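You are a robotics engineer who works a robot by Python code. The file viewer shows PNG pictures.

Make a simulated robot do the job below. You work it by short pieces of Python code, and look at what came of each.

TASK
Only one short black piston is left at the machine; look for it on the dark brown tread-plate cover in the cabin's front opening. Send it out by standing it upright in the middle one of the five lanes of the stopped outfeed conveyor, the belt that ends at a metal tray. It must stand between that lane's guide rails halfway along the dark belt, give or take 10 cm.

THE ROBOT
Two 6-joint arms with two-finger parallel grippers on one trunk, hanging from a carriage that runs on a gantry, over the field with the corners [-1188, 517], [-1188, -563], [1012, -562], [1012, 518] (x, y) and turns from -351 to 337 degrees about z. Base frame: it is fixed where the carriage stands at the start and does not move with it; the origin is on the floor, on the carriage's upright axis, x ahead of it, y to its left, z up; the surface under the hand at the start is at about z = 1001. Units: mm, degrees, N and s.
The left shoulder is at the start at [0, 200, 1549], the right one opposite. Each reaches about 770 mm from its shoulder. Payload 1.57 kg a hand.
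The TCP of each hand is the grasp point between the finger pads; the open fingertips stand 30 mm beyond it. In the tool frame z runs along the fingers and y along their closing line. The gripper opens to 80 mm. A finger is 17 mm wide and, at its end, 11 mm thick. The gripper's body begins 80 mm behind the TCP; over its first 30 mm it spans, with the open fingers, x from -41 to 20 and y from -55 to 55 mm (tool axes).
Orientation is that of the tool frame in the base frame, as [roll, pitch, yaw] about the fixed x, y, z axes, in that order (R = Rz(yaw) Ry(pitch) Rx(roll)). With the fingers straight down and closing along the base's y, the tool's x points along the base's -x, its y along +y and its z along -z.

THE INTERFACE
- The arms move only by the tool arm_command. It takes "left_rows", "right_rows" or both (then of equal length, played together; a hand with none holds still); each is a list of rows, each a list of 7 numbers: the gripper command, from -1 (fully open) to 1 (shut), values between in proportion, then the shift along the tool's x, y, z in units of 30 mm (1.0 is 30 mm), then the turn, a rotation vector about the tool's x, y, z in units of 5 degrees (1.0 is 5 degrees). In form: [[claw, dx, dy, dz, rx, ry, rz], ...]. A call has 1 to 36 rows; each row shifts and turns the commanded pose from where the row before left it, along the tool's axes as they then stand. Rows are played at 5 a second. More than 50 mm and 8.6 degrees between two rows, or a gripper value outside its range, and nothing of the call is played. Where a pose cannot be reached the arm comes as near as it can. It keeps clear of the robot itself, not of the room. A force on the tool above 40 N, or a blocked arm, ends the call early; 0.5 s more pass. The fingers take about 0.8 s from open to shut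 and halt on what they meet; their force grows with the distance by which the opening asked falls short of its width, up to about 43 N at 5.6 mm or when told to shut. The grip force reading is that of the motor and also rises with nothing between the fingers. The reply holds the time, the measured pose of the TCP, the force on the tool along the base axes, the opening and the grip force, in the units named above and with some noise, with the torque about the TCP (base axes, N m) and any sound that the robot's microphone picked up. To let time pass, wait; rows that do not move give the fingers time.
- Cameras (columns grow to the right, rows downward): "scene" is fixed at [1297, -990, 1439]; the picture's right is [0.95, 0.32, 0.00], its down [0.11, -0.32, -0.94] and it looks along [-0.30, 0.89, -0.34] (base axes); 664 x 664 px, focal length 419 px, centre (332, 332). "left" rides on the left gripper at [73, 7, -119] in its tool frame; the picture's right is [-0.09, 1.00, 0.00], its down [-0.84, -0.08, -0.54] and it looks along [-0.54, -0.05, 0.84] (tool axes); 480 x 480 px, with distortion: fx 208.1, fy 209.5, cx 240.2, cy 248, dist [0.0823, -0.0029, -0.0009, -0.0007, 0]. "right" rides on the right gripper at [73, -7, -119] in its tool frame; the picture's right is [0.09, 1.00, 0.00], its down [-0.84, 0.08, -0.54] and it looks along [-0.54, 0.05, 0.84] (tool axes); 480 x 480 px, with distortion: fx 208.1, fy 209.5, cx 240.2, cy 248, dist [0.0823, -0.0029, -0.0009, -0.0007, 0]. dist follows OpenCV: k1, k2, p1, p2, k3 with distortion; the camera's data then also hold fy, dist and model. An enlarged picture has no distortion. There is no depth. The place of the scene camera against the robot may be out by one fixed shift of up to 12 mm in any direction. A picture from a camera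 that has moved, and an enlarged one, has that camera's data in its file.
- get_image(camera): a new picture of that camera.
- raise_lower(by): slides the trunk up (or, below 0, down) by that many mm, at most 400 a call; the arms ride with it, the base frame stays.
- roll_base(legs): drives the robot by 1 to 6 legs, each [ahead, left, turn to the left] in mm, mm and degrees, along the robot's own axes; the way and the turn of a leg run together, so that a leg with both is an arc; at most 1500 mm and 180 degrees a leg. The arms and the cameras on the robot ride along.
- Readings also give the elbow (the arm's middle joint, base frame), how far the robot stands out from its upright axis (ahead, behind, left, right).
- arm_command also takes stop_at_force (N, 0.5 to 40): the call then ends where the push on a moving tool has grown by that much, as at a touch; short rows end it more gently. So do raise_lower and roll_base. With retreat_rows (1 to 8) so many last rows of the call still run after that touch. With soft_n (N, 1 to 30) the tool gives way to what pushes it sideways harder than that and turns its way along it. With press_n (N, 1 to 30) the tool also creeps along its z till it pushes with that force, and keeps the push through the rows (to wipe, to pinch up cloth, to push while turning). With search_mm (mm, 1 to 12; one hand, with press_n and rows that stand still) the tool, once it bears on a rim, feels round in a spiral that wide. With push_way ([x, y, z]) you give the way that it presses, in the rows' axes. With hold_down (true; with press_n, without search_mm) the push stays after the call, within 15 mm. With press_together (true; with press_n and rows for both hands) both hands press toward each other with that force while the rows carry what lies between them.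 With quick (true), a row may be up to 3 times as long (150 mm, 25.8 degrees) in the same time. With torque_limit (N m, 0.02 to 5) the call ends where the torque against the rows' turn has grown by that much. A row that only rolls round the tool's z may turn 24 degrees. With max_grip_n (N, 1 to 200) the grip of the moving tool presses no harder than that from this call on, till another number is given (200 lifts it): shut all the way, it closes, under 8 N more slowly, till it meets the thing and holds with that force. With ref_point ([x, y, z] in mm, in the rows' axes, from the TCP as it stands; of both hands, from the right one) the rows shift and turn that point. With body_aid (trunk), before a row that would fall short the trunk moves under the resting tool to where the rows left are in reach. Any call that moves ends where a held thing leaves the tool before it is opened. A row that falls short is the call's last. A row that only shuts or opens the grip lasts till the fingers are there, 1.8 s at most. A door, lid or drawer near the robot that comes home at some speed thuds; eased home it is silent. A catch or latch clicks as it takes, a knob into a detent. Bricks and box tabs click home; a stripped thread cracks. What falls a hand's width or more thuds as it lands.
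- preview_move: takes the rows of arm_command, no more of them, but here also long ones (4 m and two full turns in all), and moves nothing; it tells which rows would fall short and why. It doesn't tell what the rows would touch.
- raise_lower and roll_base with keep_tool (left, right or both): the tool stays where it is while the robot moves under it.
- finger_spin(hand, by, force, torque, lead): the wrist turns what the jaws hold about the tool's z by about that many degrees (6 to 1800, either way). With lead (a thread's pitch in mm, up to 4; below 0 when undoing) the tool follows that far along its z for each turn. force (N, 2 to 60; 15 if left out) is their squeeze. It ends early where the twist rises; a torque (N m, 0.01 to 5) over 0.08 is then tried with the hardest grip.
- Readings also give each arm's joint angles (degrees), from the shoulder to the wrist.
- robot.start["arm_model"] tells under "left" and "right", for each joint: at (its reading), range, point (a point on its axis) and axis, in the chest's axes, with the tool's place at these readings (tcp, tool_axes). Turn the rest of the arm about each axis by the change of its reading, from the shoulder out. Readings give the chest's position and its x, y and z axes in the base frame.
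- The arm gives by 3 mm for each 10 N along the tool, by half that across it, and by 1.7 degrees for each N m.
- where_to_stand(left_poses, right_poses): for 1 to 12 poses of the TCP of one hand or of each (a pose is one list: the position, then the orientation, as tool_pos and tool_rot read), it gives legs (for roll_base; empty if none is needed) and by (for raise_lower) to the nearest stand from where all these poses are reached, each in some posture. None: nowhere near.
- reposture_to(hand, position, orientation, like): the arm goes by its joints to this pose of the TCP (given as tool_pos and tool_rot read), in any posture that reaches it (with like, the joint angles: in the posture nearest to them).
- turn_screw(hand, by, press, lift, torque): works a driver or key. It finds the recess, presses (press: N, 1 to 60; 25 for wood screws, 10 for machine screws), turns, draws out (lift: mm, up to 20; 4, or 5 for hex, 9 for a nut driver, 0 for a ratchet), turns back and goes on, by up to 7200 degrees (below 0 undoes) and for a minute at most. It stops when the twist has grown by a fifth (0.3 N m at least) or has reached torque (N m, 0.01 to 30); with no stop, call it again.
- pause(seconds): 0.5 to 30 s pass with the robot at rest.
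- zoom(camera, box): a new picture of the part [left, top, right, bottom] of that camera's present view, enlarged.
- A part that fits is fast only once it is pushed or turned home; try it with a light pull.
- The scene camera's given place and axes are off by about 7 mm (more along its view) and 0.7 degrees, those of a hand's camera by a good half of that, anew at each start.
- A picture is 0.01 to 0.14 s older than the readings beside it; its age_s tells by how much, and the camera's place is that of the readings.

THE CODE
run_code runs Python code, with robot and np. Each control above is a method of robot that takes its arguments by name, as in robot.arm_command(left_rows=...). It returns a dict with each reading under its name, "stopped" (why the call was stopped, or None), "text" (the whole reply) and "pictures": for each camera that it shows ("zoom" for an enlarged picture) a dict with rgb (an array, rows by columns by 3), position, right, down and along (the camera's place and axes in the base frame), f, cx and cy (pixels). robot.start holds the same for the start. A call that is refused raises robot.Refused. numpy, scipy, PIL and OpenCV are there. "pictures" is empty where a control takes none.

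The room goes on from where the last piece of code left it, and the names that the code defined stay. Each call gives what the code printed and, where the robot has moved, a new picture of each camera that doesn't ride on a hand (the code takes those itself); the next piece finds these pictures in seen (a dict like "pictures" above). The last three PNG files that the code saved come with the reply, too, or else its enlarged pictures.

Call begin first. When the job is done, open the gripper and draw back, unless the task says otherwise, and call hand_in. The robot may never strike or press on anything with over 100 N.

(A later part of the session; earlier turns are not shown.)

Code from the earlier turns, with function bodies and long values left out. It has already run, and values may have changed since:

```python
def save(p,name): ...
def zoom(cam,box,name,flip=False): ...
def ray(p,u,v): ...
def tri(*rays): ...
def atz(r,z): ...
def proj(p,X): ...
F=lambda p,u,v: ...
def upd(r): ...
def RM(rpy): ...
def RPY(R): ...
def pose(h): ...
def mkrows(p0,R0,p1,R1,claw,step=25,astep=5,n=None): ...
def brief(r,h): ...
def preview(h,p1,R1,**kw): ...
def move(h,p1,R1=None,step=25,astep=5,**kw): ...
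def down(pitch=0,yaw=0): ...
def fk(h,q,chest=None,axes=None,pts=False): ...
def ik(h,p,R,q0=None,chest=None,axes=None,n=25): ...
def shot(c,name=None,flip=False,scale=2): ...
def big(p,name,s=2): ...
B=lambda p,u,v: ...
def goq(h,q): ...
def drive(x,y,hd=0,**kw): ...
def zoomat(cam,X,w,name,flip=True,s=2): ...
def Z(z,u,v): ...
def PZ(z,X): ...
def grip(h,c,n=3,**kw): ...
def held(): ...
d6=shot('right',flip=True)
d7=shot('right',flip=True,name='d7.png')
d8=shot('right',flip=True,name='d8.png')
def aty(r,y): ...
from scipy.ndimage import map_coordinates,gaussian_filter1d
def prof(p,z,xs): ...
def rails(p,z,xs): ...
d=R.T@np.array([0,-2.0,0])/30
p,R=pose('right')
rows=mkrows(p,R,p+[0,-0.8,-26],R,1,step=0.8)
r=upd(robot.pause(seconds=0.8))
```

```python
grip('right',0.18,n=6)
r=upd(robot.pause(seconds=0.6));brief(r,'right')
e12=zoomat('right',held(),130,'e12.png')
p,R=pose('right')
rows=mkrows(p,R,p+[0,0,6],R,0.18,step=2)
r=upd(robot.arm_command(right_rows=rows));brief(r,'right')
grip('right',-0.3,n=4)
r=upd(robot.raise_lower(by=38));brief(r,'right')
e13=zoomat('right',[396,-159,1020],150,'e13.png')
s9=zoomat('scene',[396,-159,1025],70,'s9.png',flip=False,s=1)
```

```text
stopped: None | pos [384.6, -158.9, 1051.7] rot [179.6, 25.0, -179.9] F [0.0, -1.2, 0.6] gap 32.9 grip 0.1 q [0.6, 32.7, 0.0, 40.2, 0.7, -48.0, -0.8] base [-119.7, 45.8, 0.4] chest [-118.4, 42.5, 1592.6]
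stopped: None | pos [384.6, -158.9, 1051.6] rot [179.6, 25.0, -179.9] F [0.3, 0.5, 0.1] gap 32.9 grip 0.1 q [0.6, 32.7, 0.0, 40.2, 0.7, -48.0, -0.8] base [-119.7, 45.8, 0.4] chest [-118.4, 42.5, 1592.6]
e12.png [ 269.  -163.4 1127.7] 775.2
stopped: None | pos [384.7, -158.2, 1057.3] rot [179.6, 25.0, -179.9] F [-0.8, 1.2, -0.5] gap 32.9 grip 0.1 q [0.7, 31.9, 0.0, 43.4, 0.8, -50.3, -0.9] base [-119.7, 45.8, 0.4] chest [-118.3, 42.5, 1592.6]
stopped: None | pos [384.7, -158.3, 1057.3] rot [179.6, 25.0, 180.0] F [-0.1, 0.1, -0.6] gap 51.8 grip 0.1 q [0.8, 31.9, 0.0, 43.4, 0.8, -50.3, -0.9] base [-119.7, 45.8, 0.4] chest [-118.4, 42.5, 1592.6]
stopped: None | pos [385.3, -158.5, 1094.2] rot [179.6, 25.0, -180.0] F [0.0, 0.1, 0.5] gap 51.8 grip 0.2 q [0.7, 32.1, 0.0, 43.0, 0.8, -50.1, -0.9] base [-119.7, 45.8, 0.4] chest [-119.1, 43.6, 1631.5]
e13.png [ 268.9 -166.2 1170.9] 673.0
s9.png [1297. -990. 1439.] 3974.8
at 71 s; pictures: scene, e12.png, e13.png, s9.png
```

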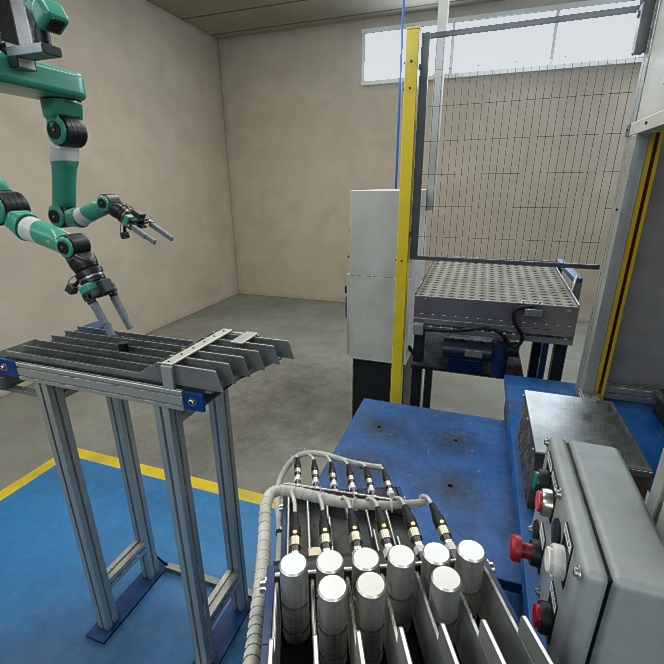

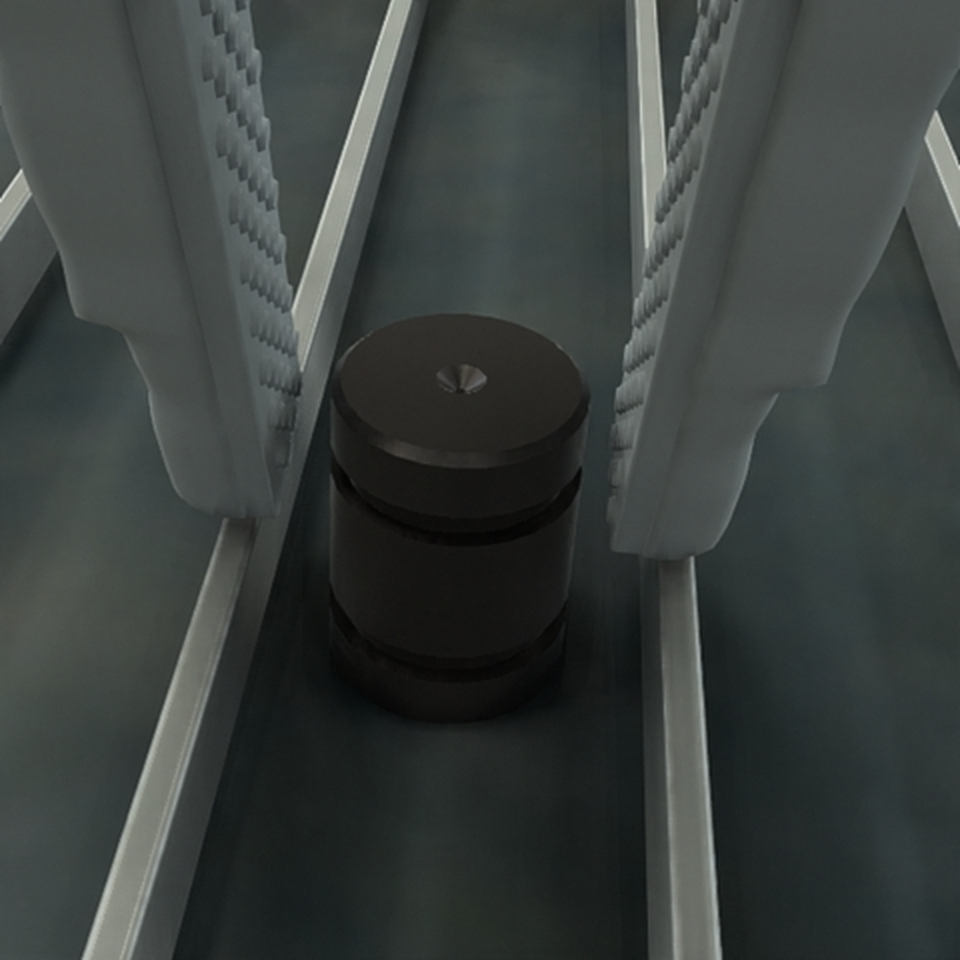

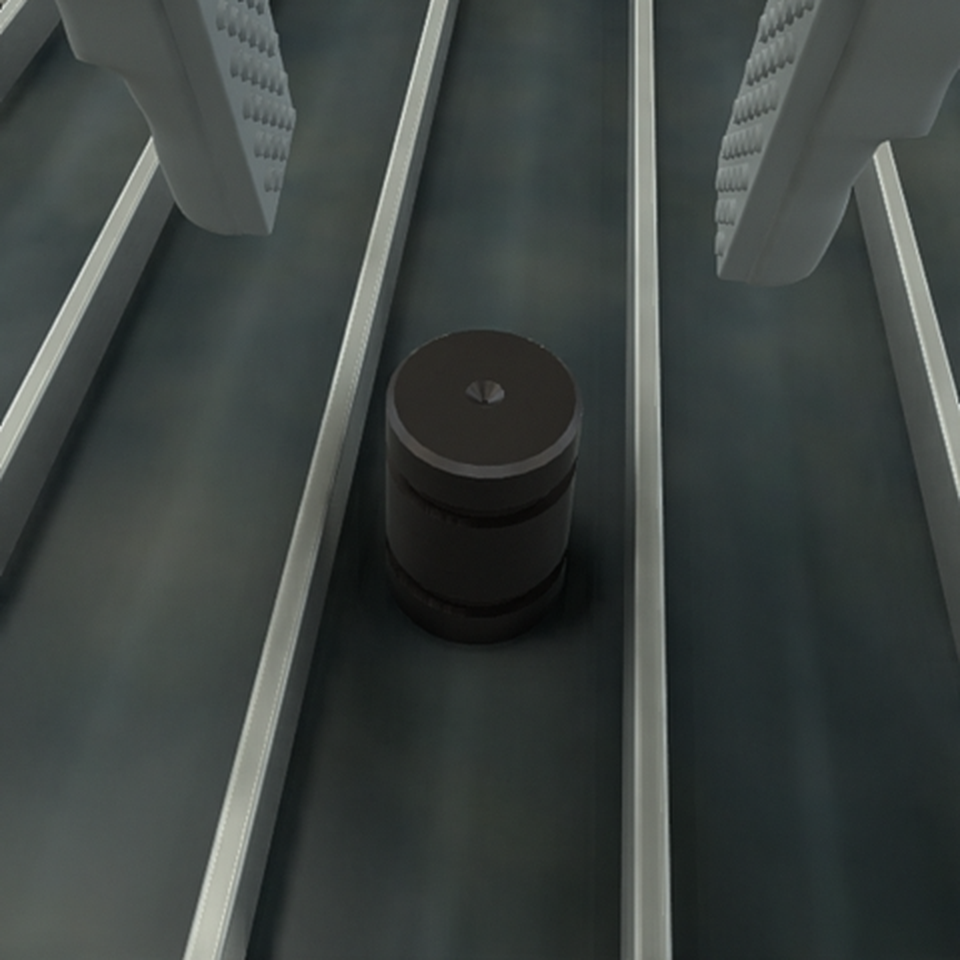

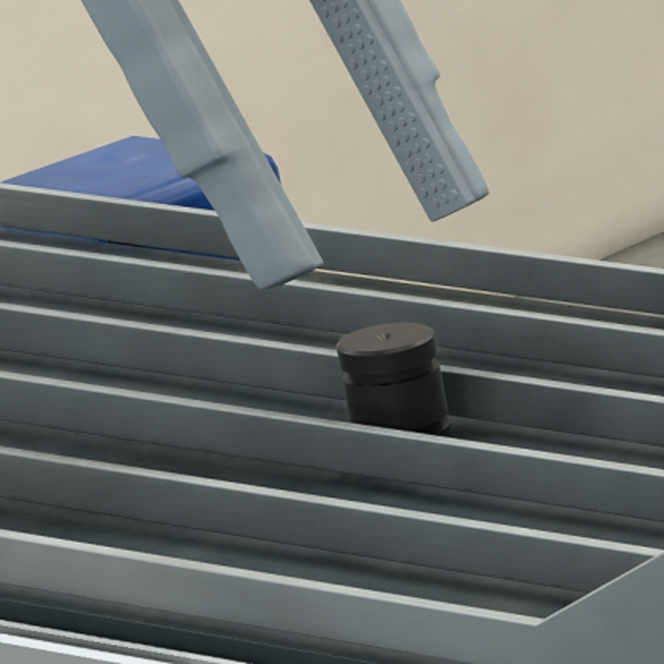

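```python
grip('right',-1,n=3)
move('right',[420,-158,1160],down(32),step=12)
move('right',[400,-158,1260],down(56),step=15,astep=3)
drive(-430,42)
goq('right',[0,5,0,105,0,-52,168])
r=upd(robot.pause(seconds=2))
f1=shot('right',name='f1.png')
f2=zoomat('right',[330,-159,1001],280,'f2.png',flip=False)
s10=zoom('scene',[0,230,320,550],'s10.png')
P=tri(Z(e12,462,379),Z(e13,485,392));print('piston top',P)
for nm,X in [('near',[64,-159,976]),('far',[710,-159,1001]),('mid',[396,-159,1036])]: print(nm,PZ(f2,X))
```

```text
stopped: None | pos [384.4, -158.0, 1094.7] rot [179.6, 25.0, -180.0] F [-0.4, 0.0, 0.2] gap 80.2 grip 0.0 q [0.7, 31.9, 0.0, 43.5, 0.8, -50.4, -0.9] base [-119.7, 45.8, 0.4] chest [-119.2, 43.6, 1631.3]
stopped: None | pos [411.6, -158.3, 1140.7] rot [179.7, 29.9, -179.9] F [-0.3, -0.2, 0.1] gap 80.2 grip 0.0 q [0.7, 31.1, 0.0, 54.0, 0.7, -55.3, -0.8] base [-119.7, 45.8, 0.4] chest [-119.2, 43.6, 1631.3]
stopped: None | pos [411.5, -157.7, 1145.3] rot [179.6, 31.8, -180.0] F [-0.3, -0.3, -0.6] gap 80.2 grip 0.1 q [0.6, 29.5, 0.0, 57.4, 0.7, -55.2, -0.7] base [-119.7, 45.8, 0.4] chest [-119.2, 43.6, 1631.3]
stopped: None | pos [114.1, -162.0, 1145.3] rot [179.7, 31.8, 180.0] F [0.5, -0.6, -1.0] gap 80.2 grip 0.1 q [0.6, 29.4, 0.0, 57.4, 0.7, -55.1, -0.7] base [-417.4, 40.3, 0.6] chest [-417.2, 40.1, 1630.4]
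stopped: None | pos [64.9, -157.7, 1261.4] rot [161.6, -56.0, 22.1] F [-1.0, 0.1, -0.2] gap 80.2 grip 0.0 q [0.0, 4.9, 0.0, 105.1, 0.0, -52.1, 168.0] base [-416.5, 42.0, 0.2] chest [-418.3, 40.8, 1630.7]
right [   1.2 -136.1 1382.8] [ 0.44 -0.16 -0.88]
f2.png [   1.2 -136.1 1382.8] 371.3
s10.png (664, 664) {'position': array([1297., -990., 1439.]), 'right': array([0.95, 0.32, 0.  ]), 'down': array([ 0.11, -0.32, -0.94]), 'along': array([-0.3 ,  0.89, -0.34]), 'f': 869.5, 'cx': 688.9, 'cy': 211.6, 'age_s': 0.043}
piston top (array([ 395.65, -158.9 , 1039.05]), [0.5, 0.5])
near [377.49 878.8 ]
far [557.43 133.98]
mid [508.97 351.91]
at 82 s; pictures: scene, f1.png, f2.png, s10.png
```

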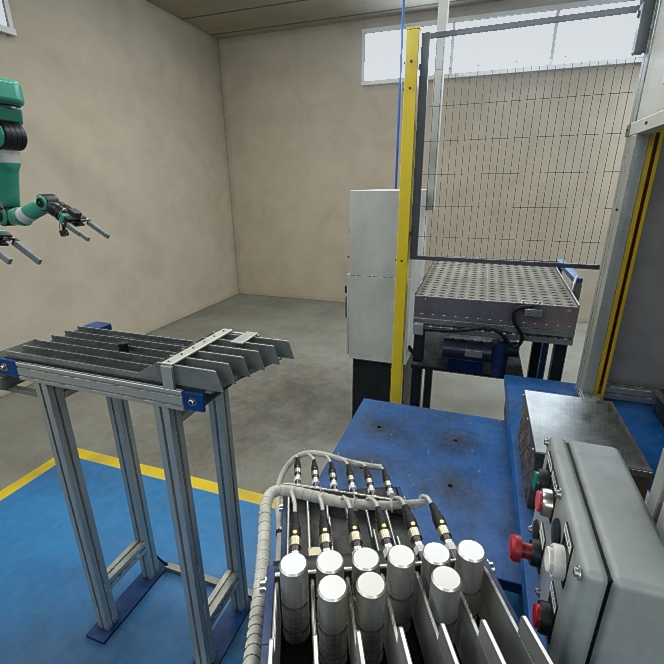

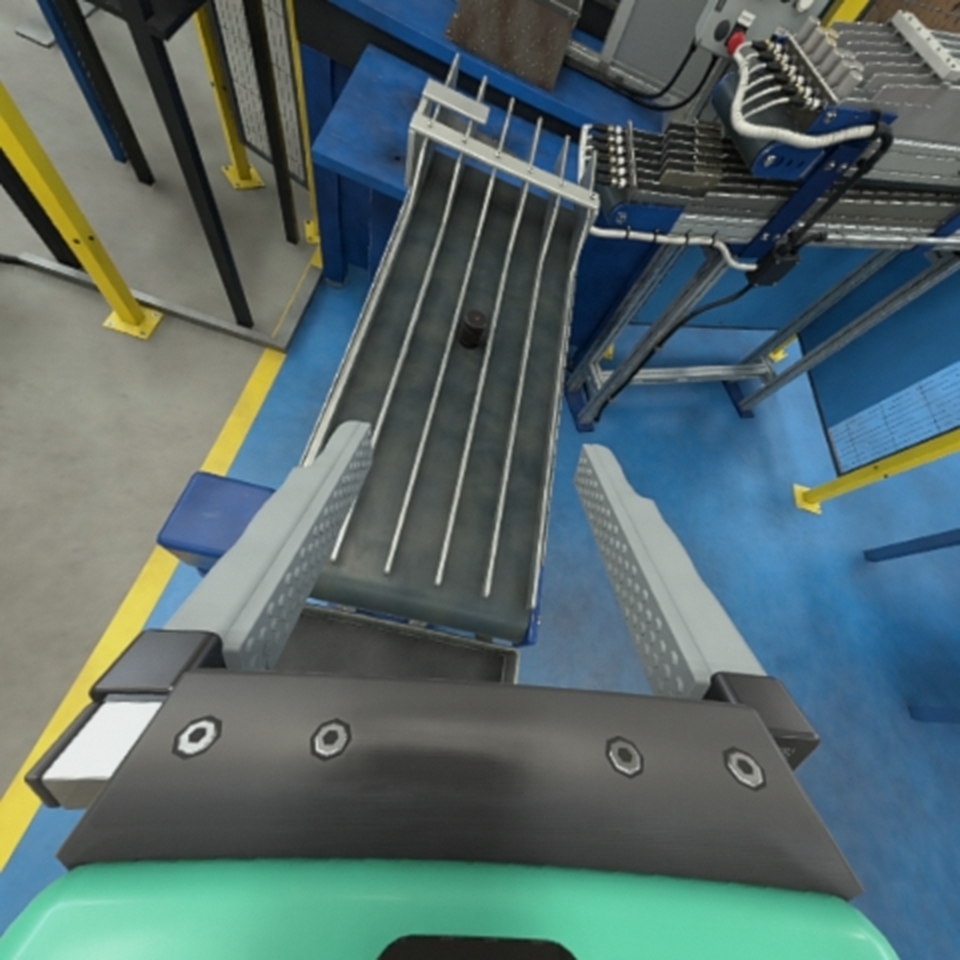

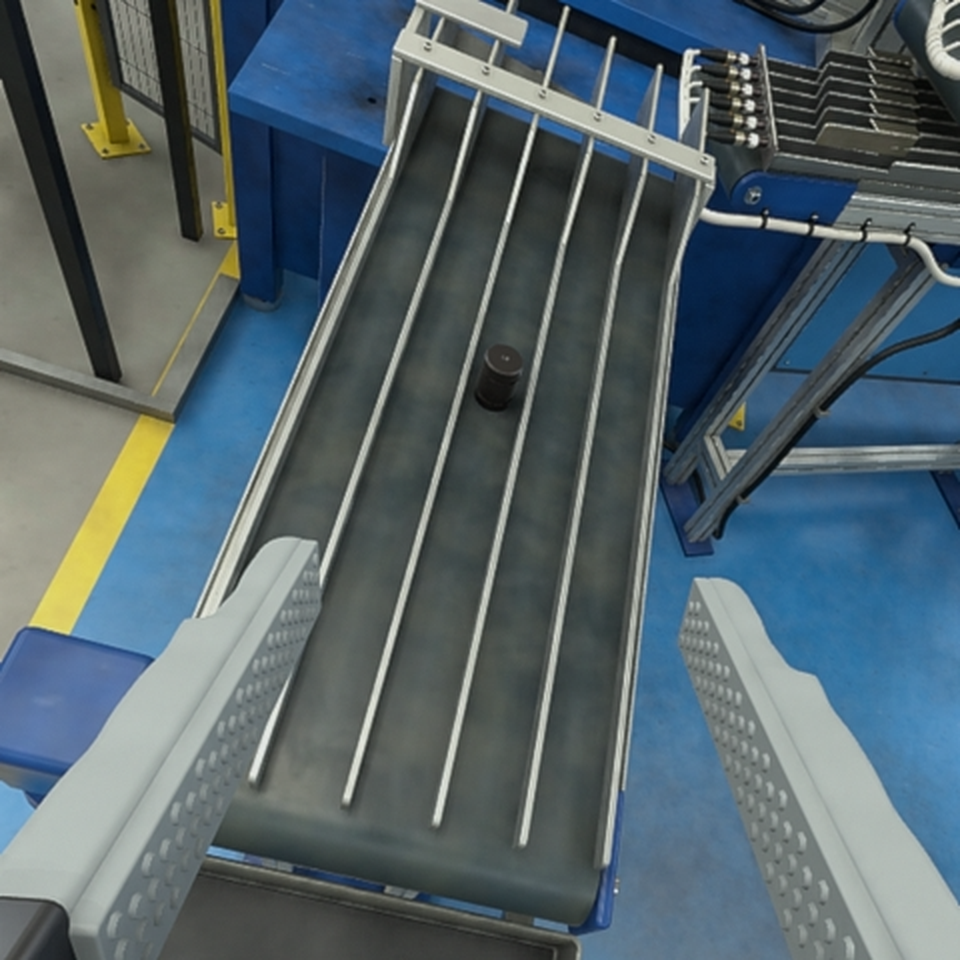

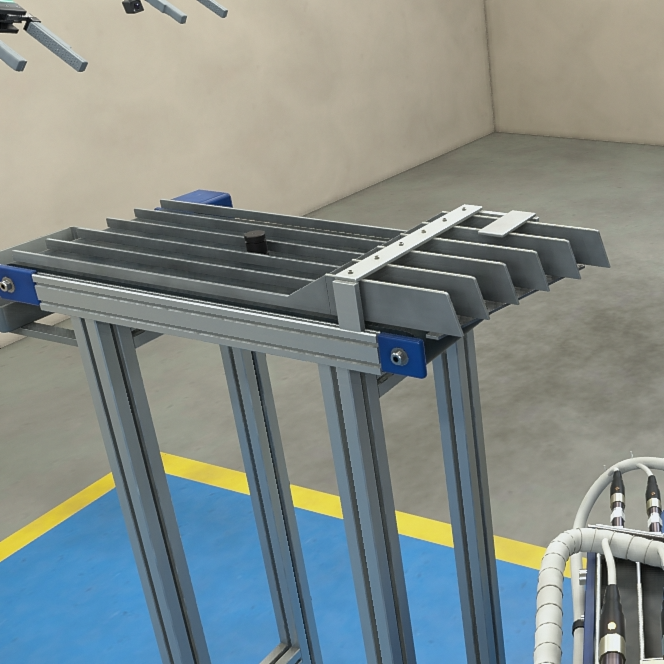

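Request:
hand_in()

```text
Handed in.
```

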